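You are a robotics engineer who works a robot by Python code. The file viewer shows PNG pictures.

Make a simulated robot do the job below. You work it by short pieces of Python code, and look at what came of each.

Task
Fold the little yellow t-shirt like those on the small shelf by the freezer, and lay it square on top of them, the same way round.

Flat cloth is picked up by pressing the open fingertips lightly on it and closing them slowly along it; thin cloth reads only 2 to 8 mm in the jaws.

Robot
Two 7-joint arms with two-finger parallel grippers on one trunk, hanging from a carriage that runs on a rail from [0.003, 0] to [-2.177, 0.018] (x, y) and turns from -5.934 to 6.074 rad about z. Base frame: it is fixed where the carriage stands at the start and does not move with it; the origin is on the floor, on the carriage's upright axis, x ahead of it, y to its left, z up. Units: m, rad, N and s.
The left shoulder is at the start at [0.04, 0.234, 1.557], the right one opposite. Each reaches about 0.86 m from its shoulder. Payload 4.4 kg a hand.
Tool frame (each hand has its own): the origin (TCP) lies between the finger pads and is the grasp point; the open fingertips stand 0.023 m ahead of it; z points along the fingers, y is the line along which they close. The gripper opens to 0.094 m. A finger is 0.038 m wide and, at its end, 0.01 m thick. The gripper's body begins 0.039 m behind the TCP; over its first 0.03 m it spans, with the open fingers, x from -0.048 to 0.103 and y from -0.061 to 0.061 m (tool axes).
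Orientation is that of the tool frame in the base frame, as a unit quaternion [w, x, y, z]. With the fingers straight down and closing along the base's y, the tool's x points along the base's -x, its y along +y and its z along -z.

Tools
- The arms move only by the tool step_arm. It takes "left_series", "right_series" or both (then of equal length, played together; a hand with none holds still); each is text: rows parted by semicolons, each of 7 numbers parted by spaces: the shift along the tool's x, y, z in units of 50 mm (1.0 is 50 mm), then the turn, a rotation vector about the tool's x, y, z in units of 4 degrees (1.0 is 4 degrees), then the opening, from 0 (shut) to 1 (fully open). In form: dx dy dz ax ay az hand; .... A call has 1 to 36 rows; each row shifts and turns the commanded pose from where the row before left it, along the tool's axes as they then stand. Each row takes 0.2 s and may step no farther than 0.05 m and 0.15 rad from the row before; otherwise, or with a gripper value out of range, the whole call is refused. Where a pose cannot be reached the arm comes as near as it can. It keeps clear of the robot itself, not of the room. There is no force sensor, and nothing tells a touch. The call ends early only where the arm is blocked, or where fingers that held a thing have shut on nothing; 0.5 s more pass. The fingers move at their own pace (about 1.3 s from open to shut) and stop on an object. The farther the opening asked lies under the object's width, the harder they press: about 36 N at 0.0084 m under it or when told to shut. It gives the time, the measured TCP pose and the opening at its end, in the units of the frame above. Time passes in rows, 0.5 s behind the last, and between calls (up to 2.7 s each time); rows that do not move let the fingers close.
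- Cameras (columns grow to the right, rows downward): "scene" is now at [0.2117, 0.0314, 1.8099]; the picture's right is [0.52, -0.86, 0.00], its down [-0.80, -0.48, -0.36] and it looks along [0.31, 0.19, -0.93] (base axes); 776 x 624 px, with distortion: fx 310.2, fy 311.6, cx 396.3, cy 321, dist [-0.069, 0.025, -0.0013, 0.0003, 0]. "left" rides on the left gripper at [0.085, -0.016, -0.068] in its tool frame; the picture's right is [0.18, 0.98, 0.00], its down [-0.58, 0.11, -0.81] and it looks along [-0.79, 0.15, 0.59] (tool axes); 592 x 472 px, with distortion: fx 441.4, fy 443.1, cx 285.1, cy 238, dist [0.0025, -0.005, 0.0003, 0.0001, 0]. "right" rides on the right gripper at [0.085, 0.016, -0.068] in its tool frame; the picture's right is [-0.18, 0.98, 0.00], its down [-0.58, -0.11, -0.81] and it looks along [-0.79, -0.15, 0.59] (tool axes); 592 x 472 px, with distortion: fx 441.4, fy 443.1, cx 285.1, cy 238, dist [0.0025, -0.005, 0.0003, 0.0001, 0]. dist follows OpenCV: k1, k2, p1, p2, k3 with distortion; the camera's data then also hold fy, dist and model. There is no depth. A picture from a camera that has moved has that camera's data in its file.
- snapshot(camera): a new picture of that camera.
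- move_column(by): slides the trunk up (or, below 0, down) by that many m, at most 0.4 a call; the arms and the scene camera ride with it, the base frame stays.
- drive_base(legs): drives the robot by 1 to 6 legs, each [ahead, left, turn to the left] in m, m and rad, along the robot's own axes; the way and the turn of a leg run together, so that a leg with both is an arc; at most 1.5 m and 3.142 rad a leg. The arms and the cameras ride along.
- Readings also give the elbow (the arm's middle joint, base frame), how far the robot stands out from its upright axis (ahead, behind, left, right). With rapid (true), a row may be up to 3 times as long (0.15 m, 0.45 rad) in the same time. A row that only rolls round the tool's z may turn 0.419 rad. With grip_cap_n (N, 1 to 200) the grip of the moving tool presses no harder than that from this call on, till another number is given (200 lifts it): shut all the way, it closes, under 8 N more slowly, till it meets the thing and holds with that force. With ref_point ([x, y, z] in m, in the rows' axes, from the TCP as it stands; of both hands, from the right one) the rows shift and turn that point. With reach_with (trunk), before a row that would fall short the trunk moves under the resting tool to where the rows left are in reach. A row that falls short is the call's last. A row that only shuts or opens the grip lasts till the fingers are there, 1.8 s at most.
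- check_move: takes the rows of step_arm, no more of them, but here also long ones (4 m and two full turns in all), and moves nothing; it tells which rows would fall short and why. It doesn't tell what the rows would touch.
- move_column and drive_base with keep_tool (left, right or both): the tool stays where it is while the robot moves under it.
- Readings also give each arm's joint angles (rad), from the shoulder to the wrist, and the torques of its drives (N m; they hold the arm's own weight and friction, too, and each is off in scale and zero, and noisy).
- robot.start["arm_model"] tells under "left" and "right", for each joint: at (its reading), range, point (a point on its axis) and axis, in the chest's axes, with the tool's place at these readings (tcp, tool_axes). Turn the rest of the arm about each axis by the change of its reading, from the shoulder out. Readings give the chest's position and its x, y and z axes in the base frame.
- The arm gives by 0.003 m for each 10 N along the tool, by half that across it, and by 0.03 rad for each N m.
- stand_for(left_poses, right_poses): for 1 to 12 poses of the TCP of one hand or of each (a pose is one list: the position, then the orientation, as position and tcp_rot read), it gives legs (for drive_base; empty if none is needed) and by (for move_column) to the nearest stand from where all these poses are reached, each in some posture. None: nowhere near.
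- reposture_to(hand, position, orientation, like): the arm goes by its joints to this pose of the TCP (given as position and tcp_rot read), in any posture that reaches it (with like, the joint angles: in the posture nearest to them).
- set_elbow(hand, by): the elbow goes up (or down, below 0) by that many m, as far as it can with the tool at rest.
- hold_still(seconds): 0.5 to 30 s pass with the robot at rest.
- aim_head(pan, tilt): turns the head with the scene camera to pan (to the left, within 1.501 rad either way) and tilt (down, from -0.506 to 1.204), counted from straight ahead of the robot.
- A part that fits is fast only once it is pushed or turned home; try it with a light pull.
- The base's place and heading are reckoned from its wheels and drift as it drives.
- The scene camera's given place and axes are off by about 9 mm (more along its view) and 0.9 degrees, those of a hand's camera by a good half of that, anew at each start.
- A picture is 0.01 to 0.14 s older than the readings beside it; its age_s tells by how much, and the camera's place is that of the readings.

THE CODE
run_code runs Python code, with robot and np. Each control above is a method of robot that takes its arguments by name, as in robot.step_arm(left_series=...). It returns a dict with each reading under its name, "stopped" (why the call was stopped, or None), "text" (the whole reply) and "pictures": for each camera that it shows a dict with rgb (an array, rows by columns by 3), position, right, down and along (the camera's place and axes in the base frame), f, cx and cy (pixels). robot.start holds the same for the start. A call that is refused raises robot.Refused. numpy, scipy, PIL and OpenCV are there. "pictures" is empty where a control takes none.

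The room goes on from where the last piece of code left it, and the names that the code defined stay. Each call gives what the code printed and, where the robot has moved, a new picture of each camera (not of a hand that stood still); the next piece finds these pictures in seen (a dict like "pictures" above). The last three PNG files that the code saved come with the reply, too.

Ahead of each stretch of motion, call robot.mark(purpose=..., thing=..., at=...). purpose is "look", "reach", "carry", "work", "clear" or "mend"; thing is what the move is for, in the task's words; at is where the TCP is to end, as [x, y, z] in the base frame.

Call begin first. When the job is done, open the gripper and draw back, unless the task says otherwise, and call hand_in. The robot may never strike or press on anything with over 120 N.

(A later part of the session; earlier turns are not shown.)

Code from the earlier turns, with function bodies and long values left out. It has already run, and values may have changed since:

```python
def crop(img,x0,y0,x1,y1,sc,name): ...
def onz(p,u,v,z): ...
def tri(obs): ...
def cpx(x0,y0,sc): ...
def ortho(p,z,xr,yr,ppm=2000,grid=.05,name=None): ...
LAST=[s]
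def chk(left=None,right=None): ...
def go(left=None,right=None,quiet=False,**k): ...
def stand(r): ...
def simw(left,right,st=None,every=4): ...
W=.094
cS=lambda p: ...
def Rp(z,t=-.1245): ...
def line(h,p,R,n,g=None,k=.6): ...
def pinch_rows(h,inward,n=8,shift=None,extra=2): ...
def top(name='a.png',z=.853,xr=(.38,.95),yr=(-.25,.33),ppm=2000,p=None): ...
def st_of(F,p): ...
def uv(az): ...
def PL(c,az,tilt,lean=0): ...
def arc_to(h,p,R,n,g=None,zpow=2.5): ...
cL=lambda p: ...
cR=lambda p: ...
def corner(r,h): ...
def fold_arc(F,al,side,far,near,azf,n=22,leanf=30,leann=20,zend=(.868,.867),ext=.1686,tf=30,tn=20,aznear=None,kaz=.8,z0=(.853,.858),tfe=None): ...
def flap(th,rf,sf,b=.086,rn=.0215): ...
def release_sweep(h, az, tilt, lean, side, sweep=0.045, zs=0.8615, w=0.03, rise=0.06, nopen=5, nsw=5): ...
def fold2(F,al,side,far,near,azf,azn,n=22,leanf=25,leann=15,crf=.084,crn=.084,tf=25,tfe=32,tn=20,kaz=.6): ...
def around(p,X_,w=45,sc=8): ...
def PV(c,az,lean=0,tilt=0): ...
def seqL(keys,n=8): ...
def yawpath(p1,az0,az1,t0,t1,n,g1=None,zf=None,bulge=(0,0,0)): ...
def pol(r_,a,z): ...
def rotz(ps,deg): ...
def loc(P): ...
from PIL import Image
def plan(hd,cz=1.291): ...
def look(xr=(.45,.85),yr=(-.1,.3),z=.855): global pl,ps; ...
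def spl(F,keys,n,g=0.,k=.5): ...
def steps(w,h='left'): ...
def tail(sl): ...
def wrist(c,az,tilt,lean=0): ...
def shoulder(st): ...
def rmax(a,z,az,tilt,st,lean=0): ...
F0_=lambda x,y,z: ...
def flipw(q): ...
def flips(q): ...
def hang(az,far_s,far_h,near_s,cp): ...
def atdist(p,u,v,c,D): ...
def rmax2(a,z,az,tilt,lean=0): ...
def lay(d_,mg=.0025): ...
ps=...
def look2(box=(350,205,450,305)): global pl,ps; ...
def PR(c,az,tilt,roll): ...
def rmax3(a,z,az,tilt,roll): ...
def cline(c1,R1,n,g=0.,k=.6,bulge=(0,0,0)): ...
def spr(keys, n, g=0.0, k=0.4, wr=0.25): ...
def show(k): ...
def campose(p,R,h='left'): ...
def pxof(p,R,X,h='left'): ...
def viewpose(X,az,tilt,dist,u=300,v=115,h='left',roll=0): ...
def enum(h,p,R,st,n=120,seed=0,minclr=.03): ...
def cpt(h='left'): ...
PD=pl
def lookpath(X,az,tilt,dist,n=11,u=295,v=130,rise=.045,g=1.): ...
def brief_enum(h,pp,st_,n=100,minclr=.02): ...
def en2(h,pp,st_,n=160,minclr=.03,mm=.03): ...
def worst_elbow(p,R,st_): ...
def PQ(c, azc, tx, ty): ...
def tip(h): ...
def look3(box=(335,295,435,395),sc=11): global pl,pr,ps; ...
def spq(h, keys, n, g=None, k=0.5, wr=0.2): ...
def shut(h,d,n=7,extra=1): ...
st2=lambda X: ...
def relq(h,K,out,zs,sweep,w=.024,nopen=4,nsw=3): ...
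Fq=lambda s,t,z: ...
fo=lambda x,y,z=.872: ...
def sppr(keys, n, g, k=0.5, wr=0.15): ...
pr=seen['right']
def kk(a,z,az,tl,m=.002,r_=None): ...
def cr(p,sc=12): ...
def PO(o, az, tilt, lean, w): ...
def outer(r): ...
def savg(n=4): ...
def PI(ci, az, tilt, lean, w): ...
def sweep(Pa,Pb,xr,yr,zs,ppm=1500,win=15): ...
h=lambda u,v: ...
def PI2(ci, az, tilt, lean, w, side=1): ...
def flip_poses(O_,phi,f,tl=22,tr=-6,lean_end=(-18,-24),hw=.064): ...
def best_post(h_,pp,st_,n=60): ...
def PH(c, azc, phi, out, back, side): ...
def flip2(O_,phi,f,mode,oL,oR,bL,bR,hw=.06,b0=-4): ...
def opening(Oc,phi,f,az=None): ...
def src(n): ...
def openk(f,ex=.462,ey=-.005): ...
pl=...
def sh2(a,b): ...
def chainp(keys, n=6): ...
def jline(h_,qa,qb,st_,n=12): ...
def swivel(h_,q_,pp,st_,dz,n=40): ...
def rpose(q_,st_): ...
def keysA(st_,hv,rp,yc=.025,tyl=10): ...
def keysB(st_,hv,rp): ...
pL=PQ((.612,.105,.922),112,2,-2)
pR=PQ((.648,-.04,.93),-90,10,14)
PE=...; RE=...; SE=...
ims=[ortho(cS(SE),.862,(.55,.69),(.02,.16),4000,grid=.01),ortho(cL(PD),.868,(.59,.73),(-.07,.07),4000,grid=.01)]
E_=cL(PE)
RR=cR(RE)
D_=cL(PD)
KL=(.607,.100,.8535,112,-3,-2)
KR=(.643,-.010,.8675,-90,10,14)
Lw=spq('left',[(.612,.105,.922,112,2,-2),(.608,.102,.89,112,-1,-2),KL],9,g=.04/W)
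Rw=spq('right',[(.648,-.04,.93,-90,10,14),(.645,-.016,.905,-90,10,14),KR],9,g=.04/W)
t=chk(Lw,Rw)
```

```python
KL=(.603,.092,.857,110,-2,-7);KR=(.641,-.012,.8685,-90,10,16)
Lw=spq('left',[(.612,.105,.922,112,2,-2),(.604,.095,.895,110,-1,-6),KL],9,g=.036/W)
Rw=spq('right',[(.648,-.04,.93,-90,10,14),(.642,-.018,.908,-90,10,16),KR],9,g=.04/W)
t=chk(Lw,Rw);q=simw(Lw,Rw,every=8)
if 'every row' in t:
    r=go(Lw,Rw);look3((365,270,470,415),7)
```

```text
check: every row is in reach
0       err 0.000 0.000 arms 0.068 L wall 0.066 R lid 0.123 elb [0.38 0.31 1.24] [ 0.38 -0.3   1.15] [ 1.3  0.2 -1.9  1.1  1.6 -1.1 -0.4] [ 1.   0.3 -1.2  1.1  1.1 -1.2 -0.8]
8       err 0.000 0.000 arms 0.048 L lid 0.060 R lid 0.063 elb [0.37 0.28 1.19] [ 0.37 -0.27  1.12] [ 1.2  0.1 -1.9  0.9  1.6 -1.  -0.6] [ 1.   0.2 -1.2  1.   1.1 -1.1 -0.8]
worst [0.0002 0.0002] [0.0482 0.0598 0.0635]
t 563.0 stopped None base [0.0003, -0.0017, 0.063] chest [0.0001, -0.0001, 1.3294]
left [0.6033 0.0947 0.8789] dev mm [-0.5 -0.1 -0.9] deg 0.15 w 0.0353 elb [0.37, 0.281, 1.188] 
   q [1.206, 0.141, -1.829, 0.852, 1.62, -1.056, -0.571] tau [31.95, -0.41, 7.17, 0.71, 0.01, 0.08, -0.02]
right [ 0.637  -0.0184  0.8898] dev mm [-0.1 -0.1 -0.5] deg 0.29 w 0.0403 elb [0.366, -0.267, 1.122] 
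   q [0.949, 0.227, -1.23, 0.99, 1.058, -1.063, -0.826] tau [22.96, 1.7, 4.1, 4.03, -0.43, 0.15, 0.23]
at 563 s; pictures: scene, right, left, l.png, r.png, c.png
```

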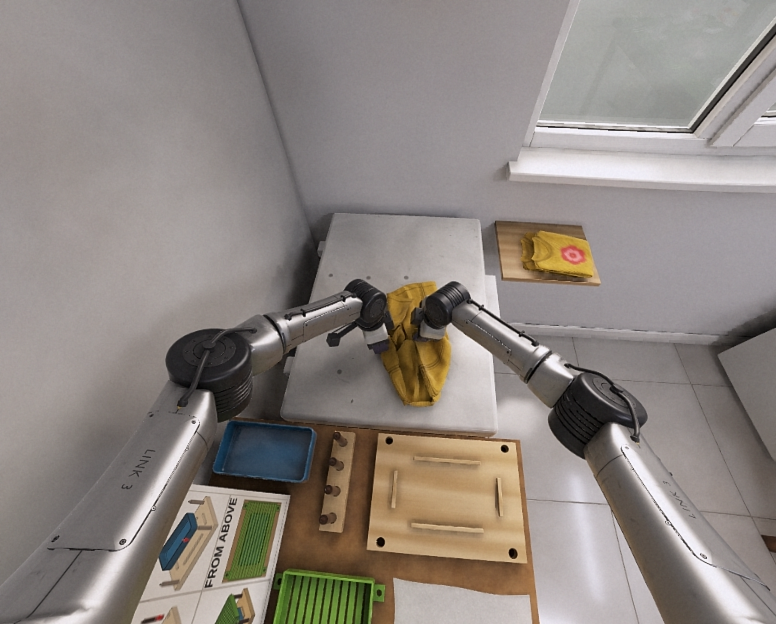

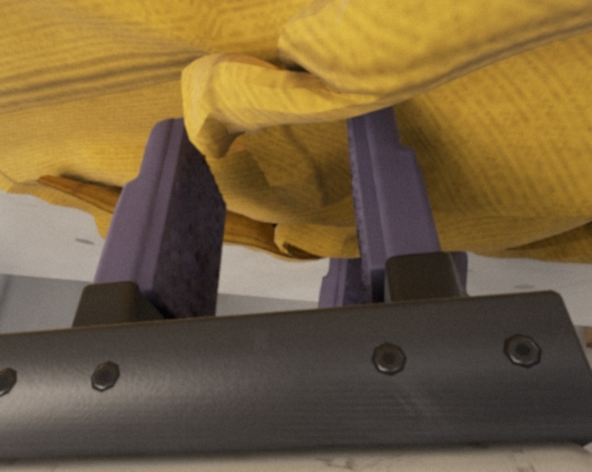

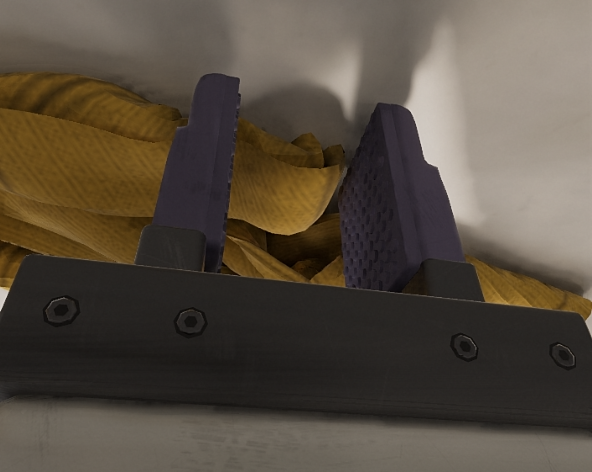

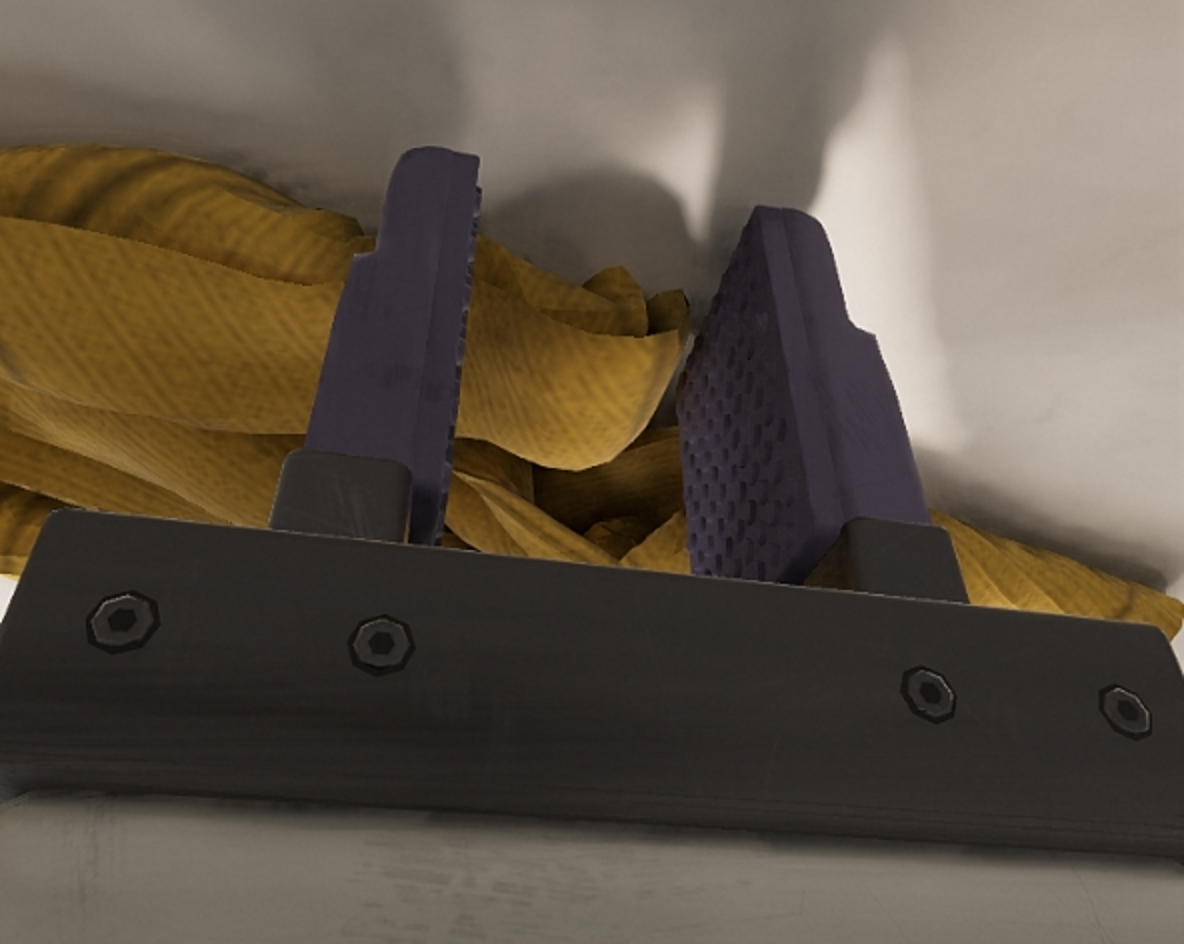

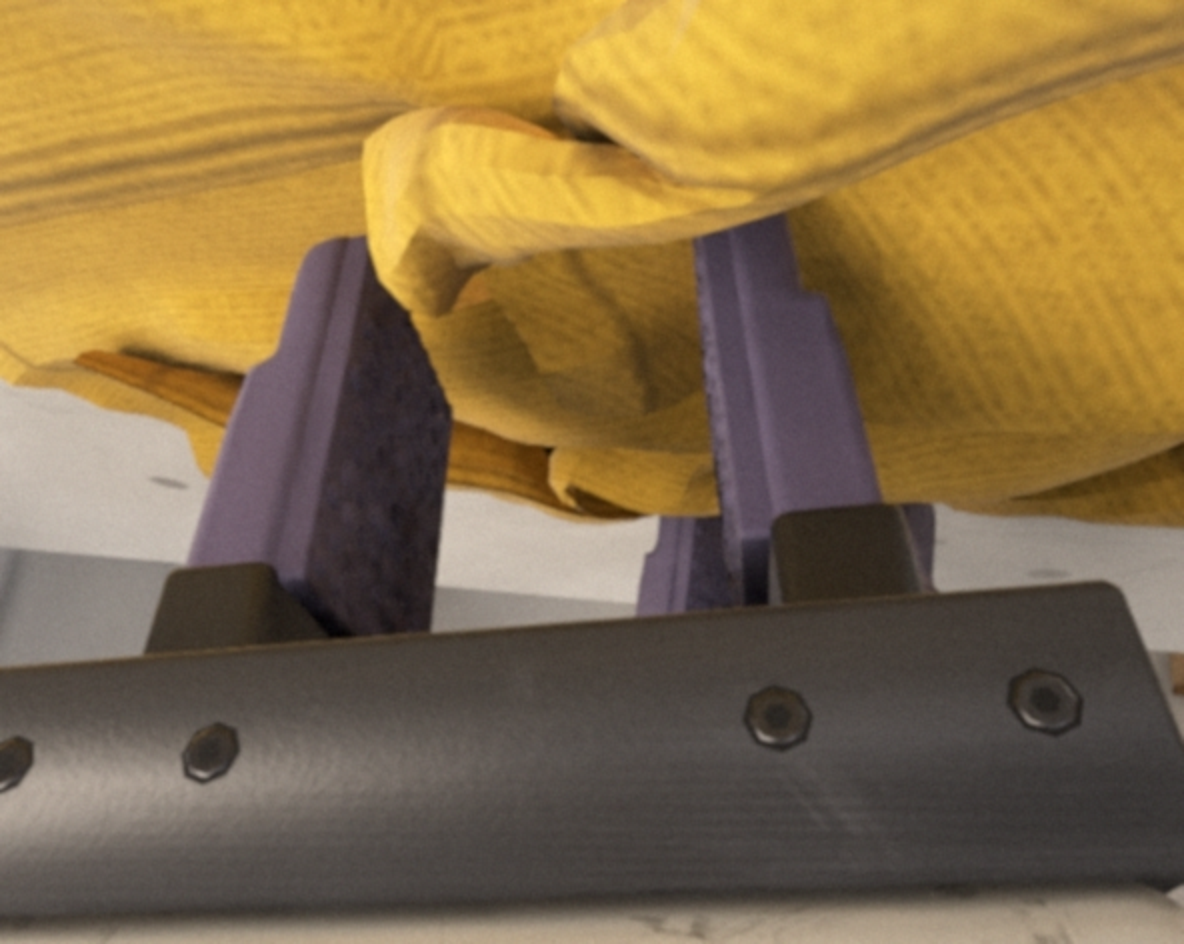

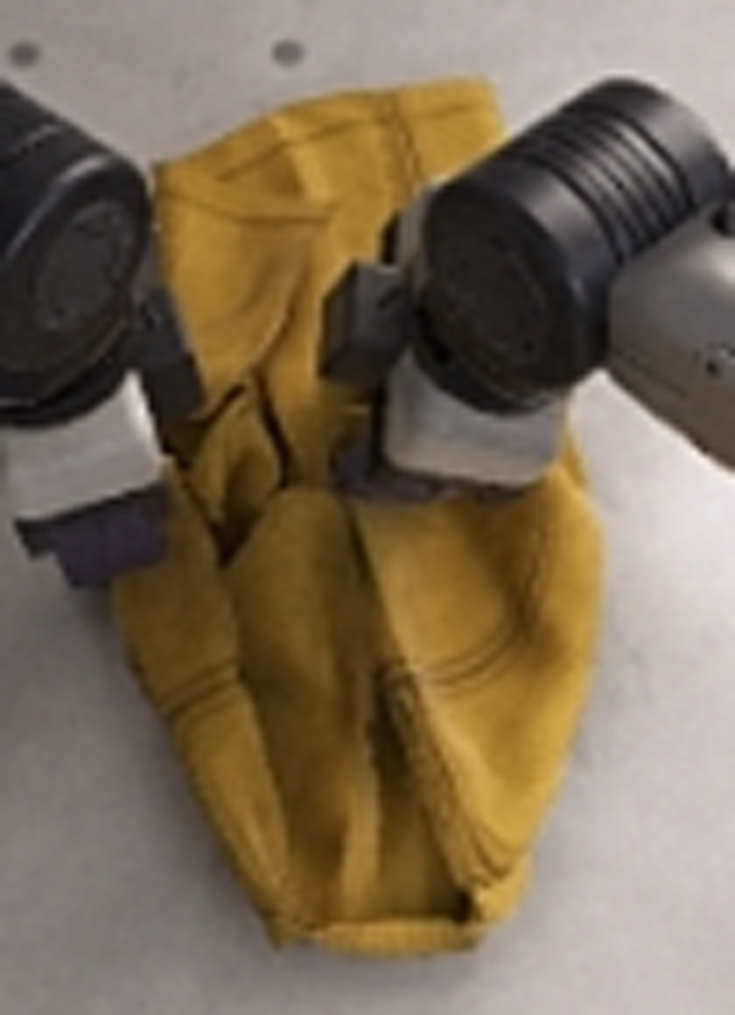

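```python
r=go(shut('left',(-.009,-.007,-.002)),shut('right',(-.010,0,0)))
look3((365,270,470,415),7);print(tip('left'),tip('right'))
```

```text
t 565.4 stopped None base [0.0003, -0.0017, 0.063] chest [0.0004, 0.0001, 1.3303]
left [0.5942 0.0888 0.8783] dev mm [-0.6  1.   0.5] deg 0.17 w 0.0087 elb [0.371, 0.285, 1.192] 
   q [1.218, 0.148, -1.868, 0.906, 1.627, -1.031, -0.524] tau [28.62, -0.72, 6.8, 1.34, 0.14, -0.09, -0.06]
right [ 0.6278 -0.0182  0.8897] dev mm [ 0.7  0.1 -0.6] deg 0.13 w 0.0025 elb [0.3619, -0.275, 1.119] 
   q [0.935, 0.248, -1.236, 1.045, 1.035, -1.068, -0.78] tau [23.1, 1.41, 4.5, 4.02, -0.5, 0.11, 0.21]
[0.594 0.085 0.855] [ 0.631  -0.012   0.8685]
at 565 s; pictures: scene, right, left, l.png, r.png, c.png
```

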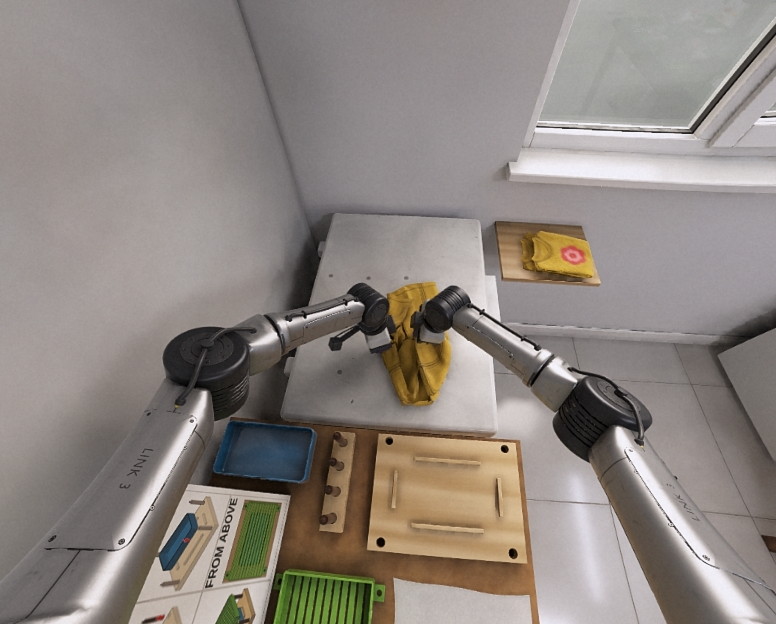

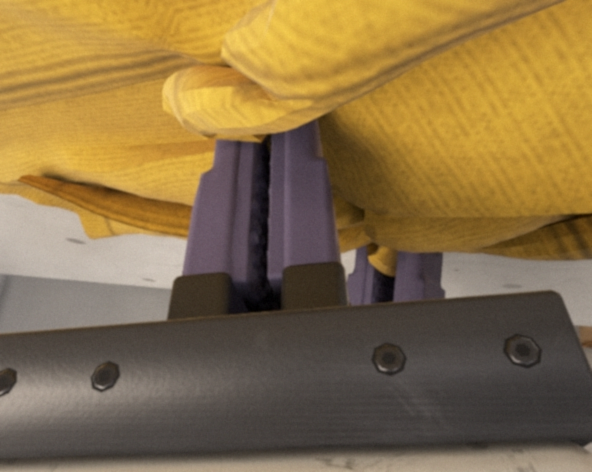

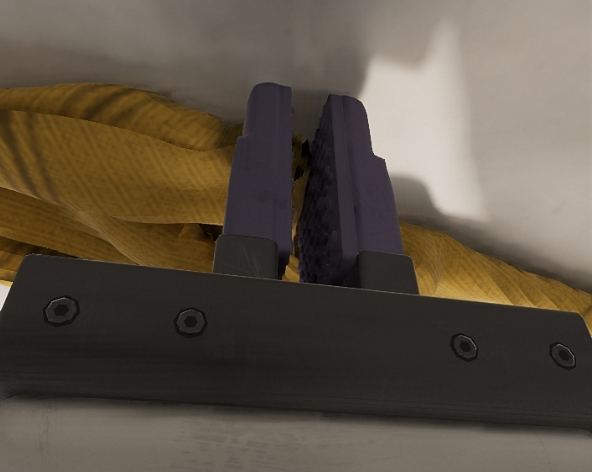

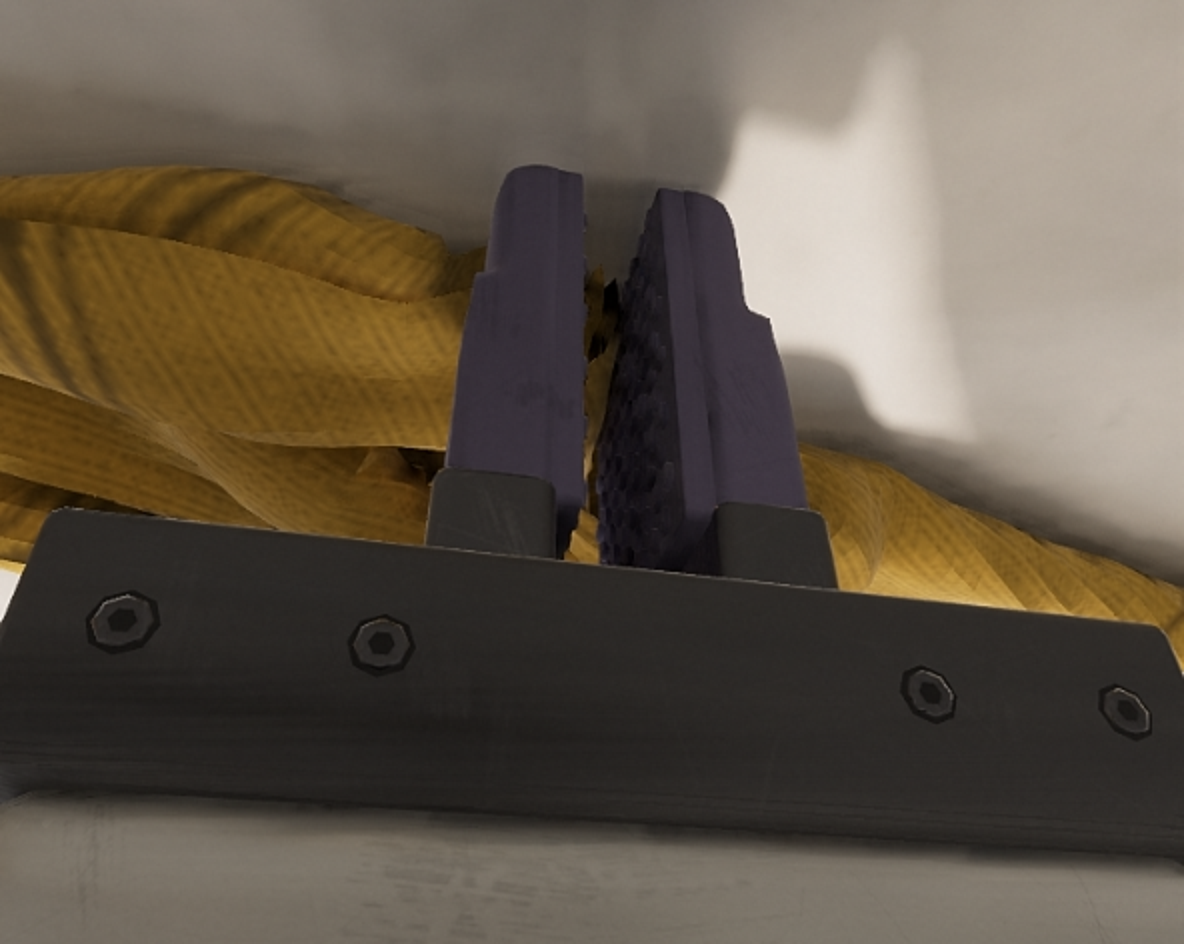

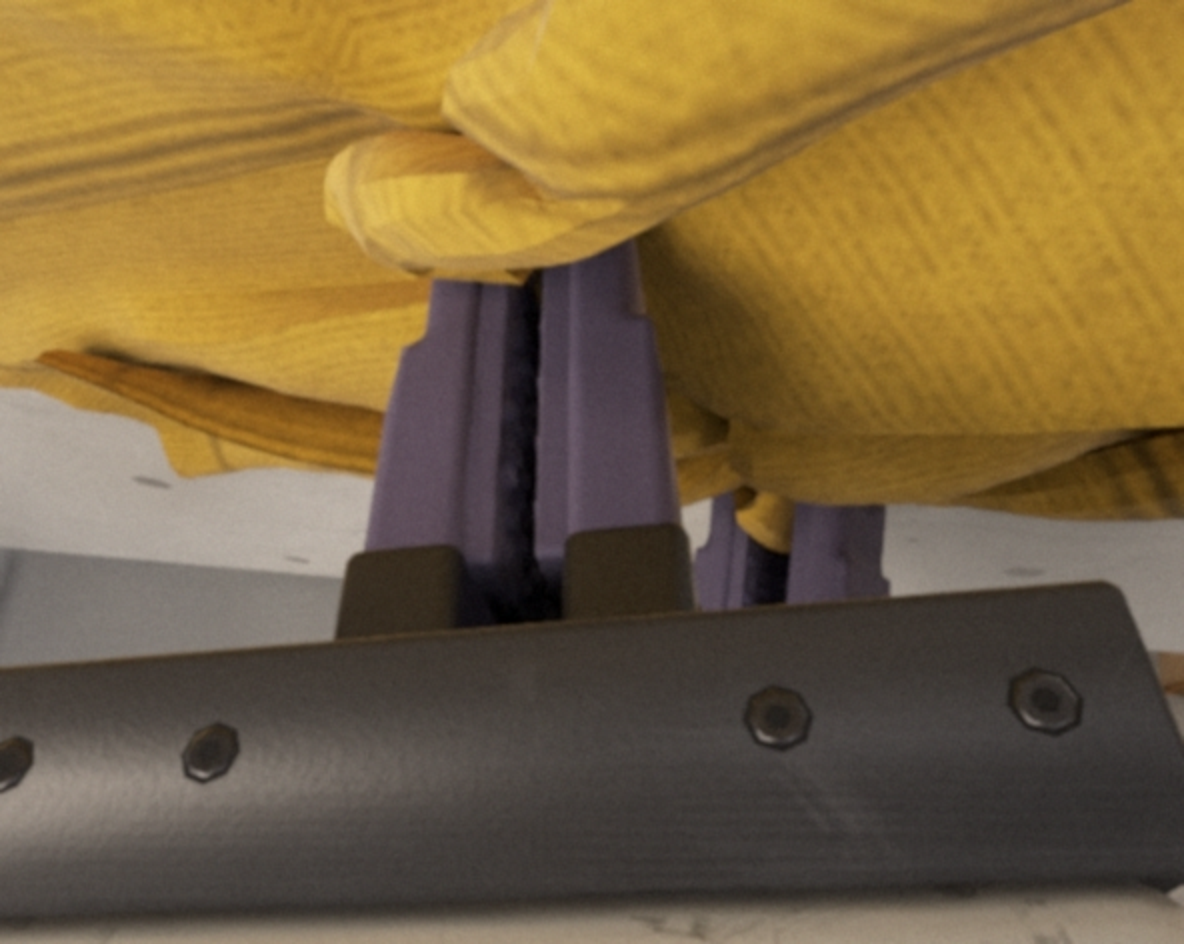

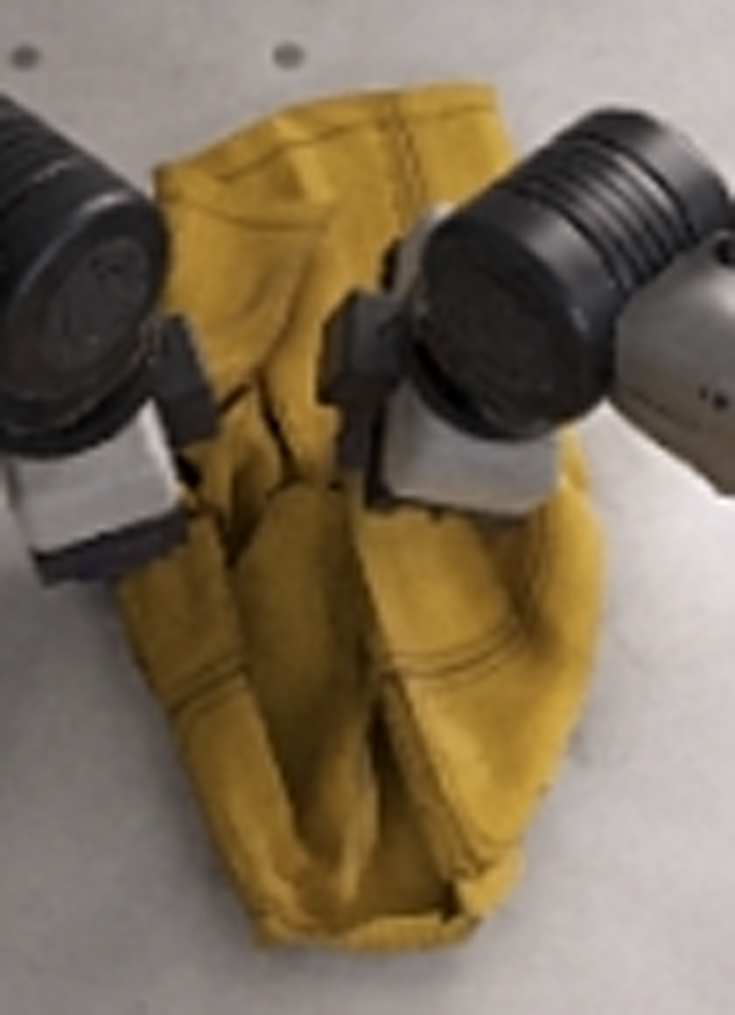

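```python
KL=(*tip('left'),110,-2,-7);KR=(*tip('right'),-90,10,16)
KL1=(.565,.150,.925,128,6,12);KR1=(.572,-.185,.935,-128,10,-8)
Lw=spq('left',[KL,(.59,.098,.89,115,0,-2),KL1],15)
Rw=spq('right',[KR,(.622,-.04,.925,-97,10,12),(.595,-.115,.955,-113,10,2),KR1],15)
print(steps(Lw),steps(Rw,'right'),max(worst_elbow(*w_[:2],stand(LAST[0])) for w_ in Lw));t=chk(Lw,Rw);q=simw(Lw,Rw,every=7)
if 'every row' in t:
    robot.mark(purpose='mend',thing='little yellow t-shirt (spread it by the cuffs)',at=[float(x) for x in Rw[-1][0]])
    r=go(Lw,Rw);look3((335,265,510,420),6)
```

```text
(np.float64(0.0082), 0.043) (np.float64(0.0202), 0.077) 0.377
check: every row is in reach
0       err 0.000 0.000 arms 0.044 L lid 0.062 R lid 0.074 elb [0.37 0.29 1.2 ] [ 0.36 -0.28  1.12] [ 1.2  0.2 -1.9  0.9  1.6 -1.  -0.5] [ 0.9  0.3 -1.2  1.1  1.  -1.1 -0.8]
7       err 0.000 0.000 arms 0.095 L wall 0.060 R lid 0.151 elb [0.38 0.31 1.24] [ 0.36 -0.35  1.15] [ 1.4  0.2 -2.   1.2  1.5 -1.1 -0.1] [ 1.   0.5 -1.2  1.4  1.  -1.4 -0.3]
14      err 0.000 0.000 arms 0.155 L wall 0.035 R lid 0.131 elb [0.38 0.34 1.27] [ 0.33 -0.41  1.15] [ 1.5  0.3 -2.1  1.4  1.3 -1.2  0.2] [ 0.9  0.6 -1.2  1.6  0.8 -1.5  0.1]
worst [0.0002 0.0002] [0.0439 0.0352 0.0736]
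t 568.8 stopped None base [0.0003, -0.0017, 0.063] chest [-0.0, -0.0001, 1.3293]
left [0.5618 0.1458 0.9462] dev mm [-0.8  0.6 -1.2] deg 0.33 w 0.0084 elb [0.381, 0.341, 1.27] 
   q [1.449, 0.293, -2.058, 1.379, 1.342, -1.176, 0.241] tau [30.89, 0.19, 10.26, -0.52, -0.04, -0.13, -0.01]
right [ 0.5679 -0.1824  0.9564] dev mm [-0.1 -0.6 -1. ] deg 0.15 w 0.0025 elb [0.331, -0.409, 1.146] 
   q [0.93, 0.627, -1.229, 1.593, 0.841, -1.534, 0.059] tau [21.26, 5.01, 6.21, 3.11, -0.65, -0.29, 0.23]
at 569 s; pictures: scene, right, left, l.png, r.png, c.png
```

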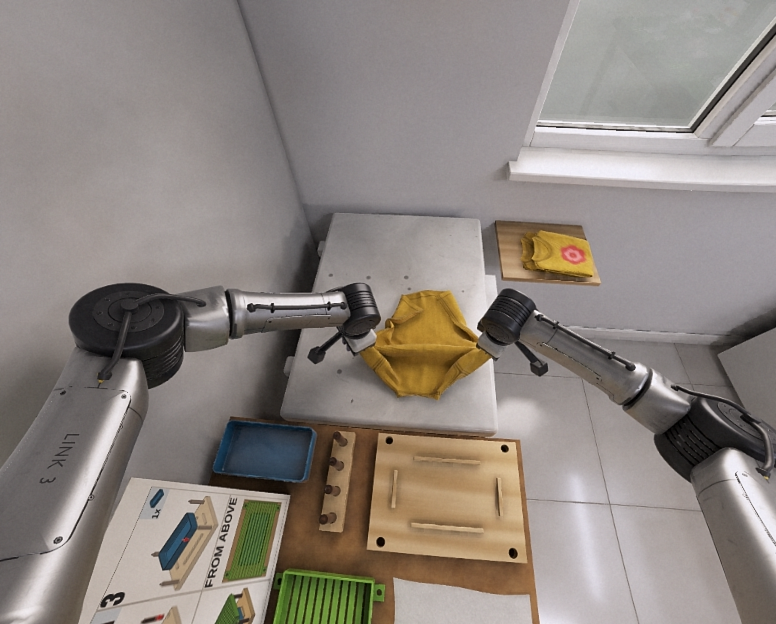

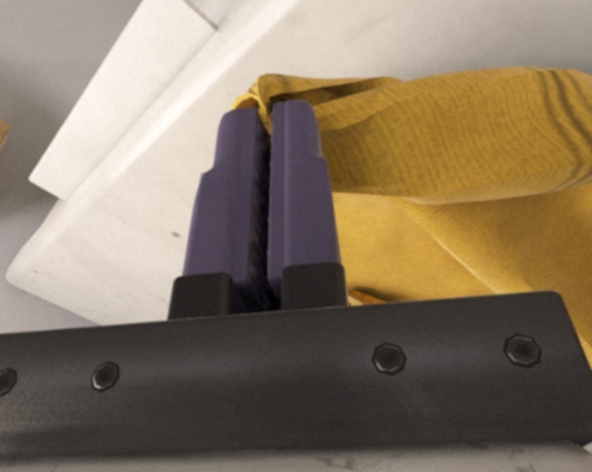

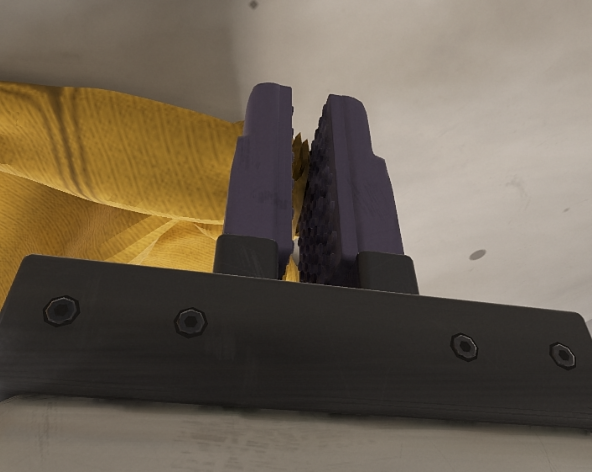

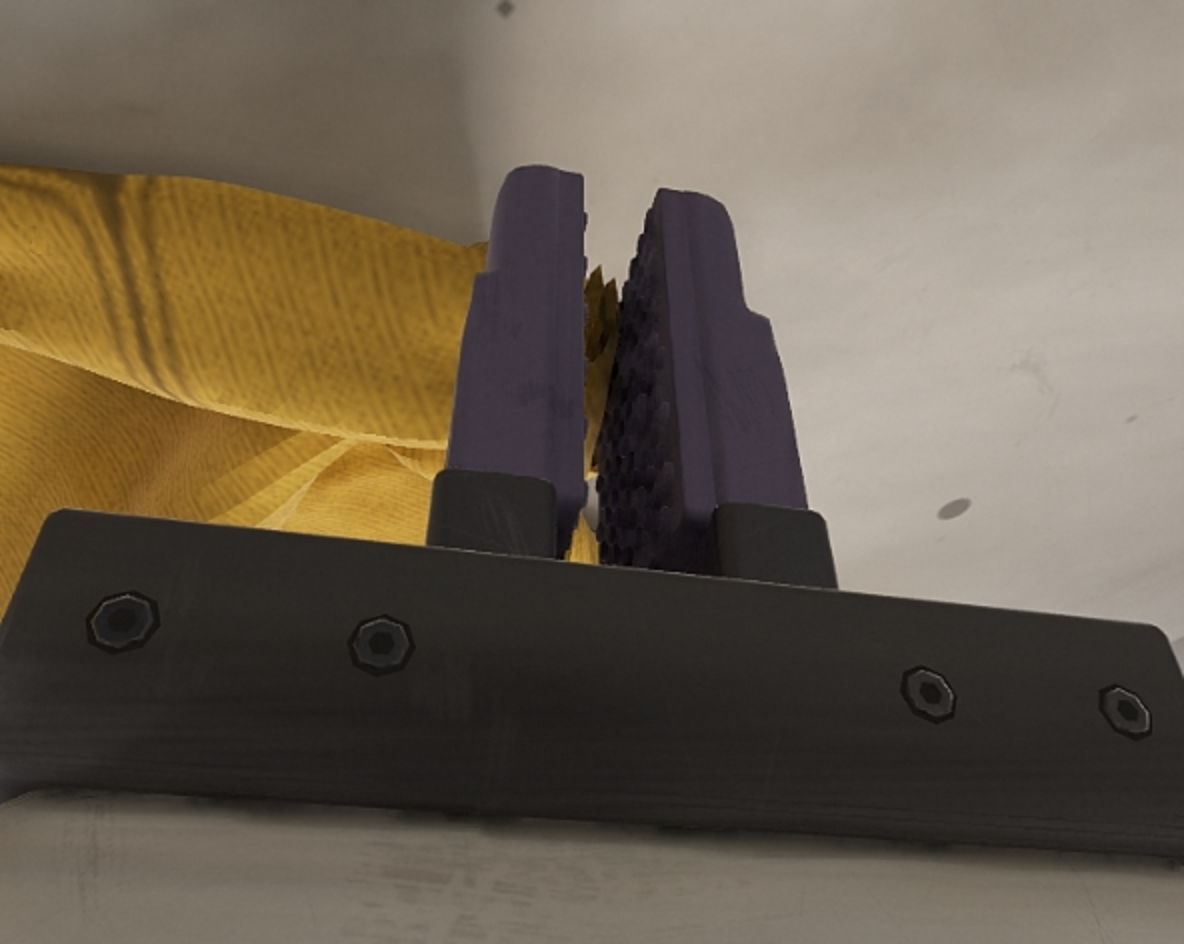

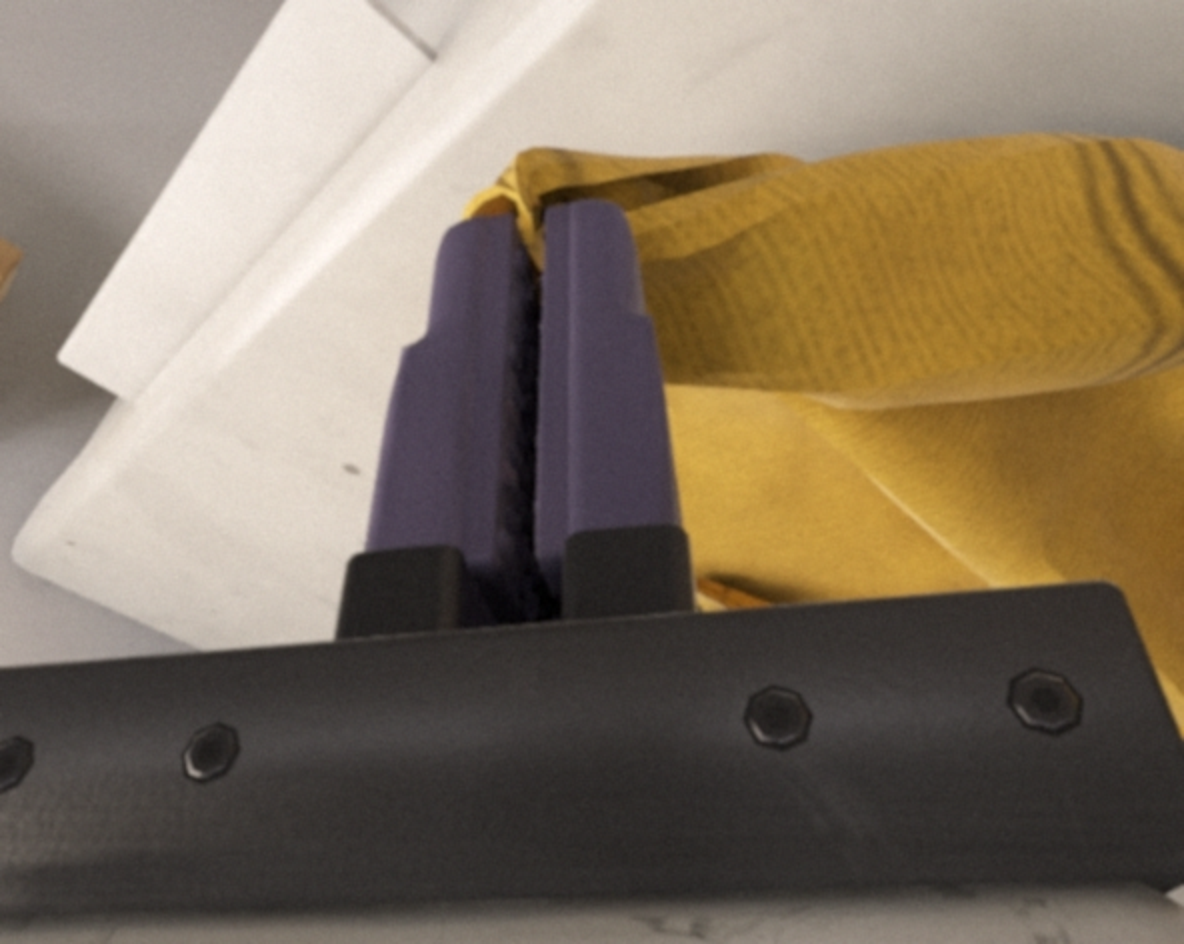

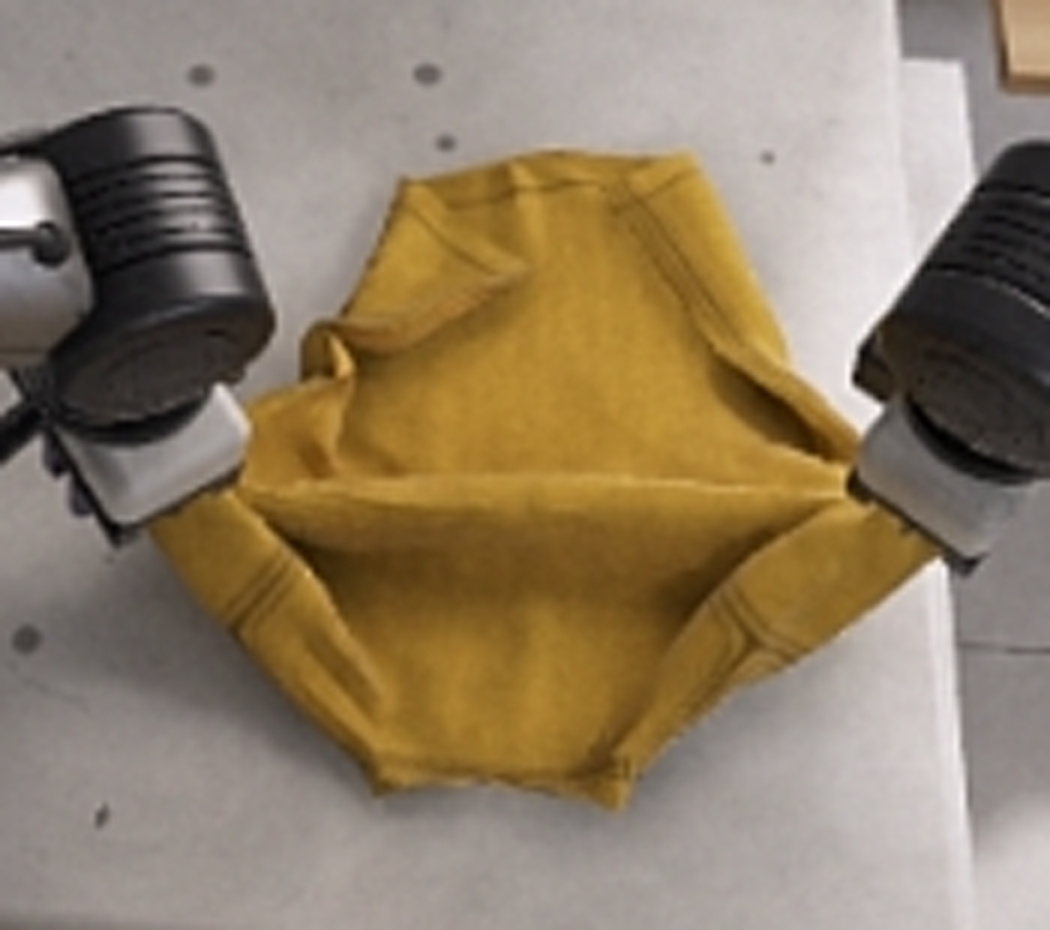

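```python
KL2=(.578,.152,.875,138,6,16);KR2=(.580,-.190,.885,15,12,-12)
Lw=spq('left',[KL1,(.570,.151,.912,133,6,14),KL2],24,k=.3)
Rw=spq('right',[KR1,(.574,-.180,.93,-60,10,-8),(.577,-.184,.915,-15,11,-10),KR2],24,k=.3)
print(steps(Lw),steps(Rw,'right'),max(worst_elbow(*w_[:2],stand(LAST[0])) for w_ in Lw));t=chk(Lw,Rw);q=simw(Lw,Rw,every=8)
if 'every row' in t and steps(Rw,'right')[1]<.15:
    r=go(Lw,Rw);look3((335,265,510,420),6)
```

```text
(np.float64(0.0026), 0.012) (np.float64(0.0058), 0.122) 0.376
check: every row is in reach
0       err 0.000 0.000 arms 0.153 L wall 0.036 R lid 0.131 elb [0.38 0.34 1.27] [ 0.33 -0.41  1.15] [ 1.4  0.3 -2.1  1.4  1.3 -1.2  0.3] [ 0.9  0.6 -1.2  1.6  0.8 -1.5 -0. ]
8       err 0.000 0.000 arms 0.146 L wall 0.047 R lid 0.131 elb [0.38 0.33 1.26] [ 0.35 -0.41  1.17] [ 1.4  0.3 -2.1  1.3  1.3 -1.2  0.3] [ 1.   0.6 -1.4  1.6  0.9 -1.5 -0.8]
16      err 0.000 0.000 arms 0.142 L wall 0.059 R lid 0.119 elb [0.38 0.32 1.25] [ 0.36 -0.41  1.19] [ 1.4  0.2 -2.1  1.2  1.3 -1.2  0.4] [ 1.1  0.6 -1.6  1.5  1.  -1.4 -1.6]
23      err 0.000 0.000 arms 0.140 L lid 0.068 R lid 0.079 elb [0.38 0.31 1.23] [ 0.37 -0.39  1.2 ] [ 1.4  0.2 -2.1  1.2  1.3 -1.2  0.4] [ 1.2  0.6 -1.7  1.5  1.  -1.3 -2.3]
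worst [0.     0.0002] [0.1401 0.0356 0.0786]
t 574.3 stopped None base [0.0003, -0.0017, 0.063] chest [-0.0, -0.0, 1.3297]
left [0.5746 0.1465 0.8961] dev mm [-1.   0.8 -0.9] deg 0.28 w 0.0084 elb [0.381, 0.307, 1.234] 
   q [1.353, 0.199, -2.091, 1.18, 1.312, -1.164, 0.365] tau [30.88, -0.64, 9.13, -0.81, -0.09, -0.32, -0.01]
right [ 0.5757 -0.1854  0.9063] dev mm [ 0.4 -0.1 -0.7] deg 0.28 w 0.0025 elb [0.367, -0.393, 1.197] 
   q [1.171, 0.586, -1.731, 1.473, 0.949, -1.26, -2.255] tau [22.66, 4.2, 5.68, 1.53, -0.84, -0.25, 0.2]
at 574 s; pictures: scene, right, left, l.png, r.png, c.png
```

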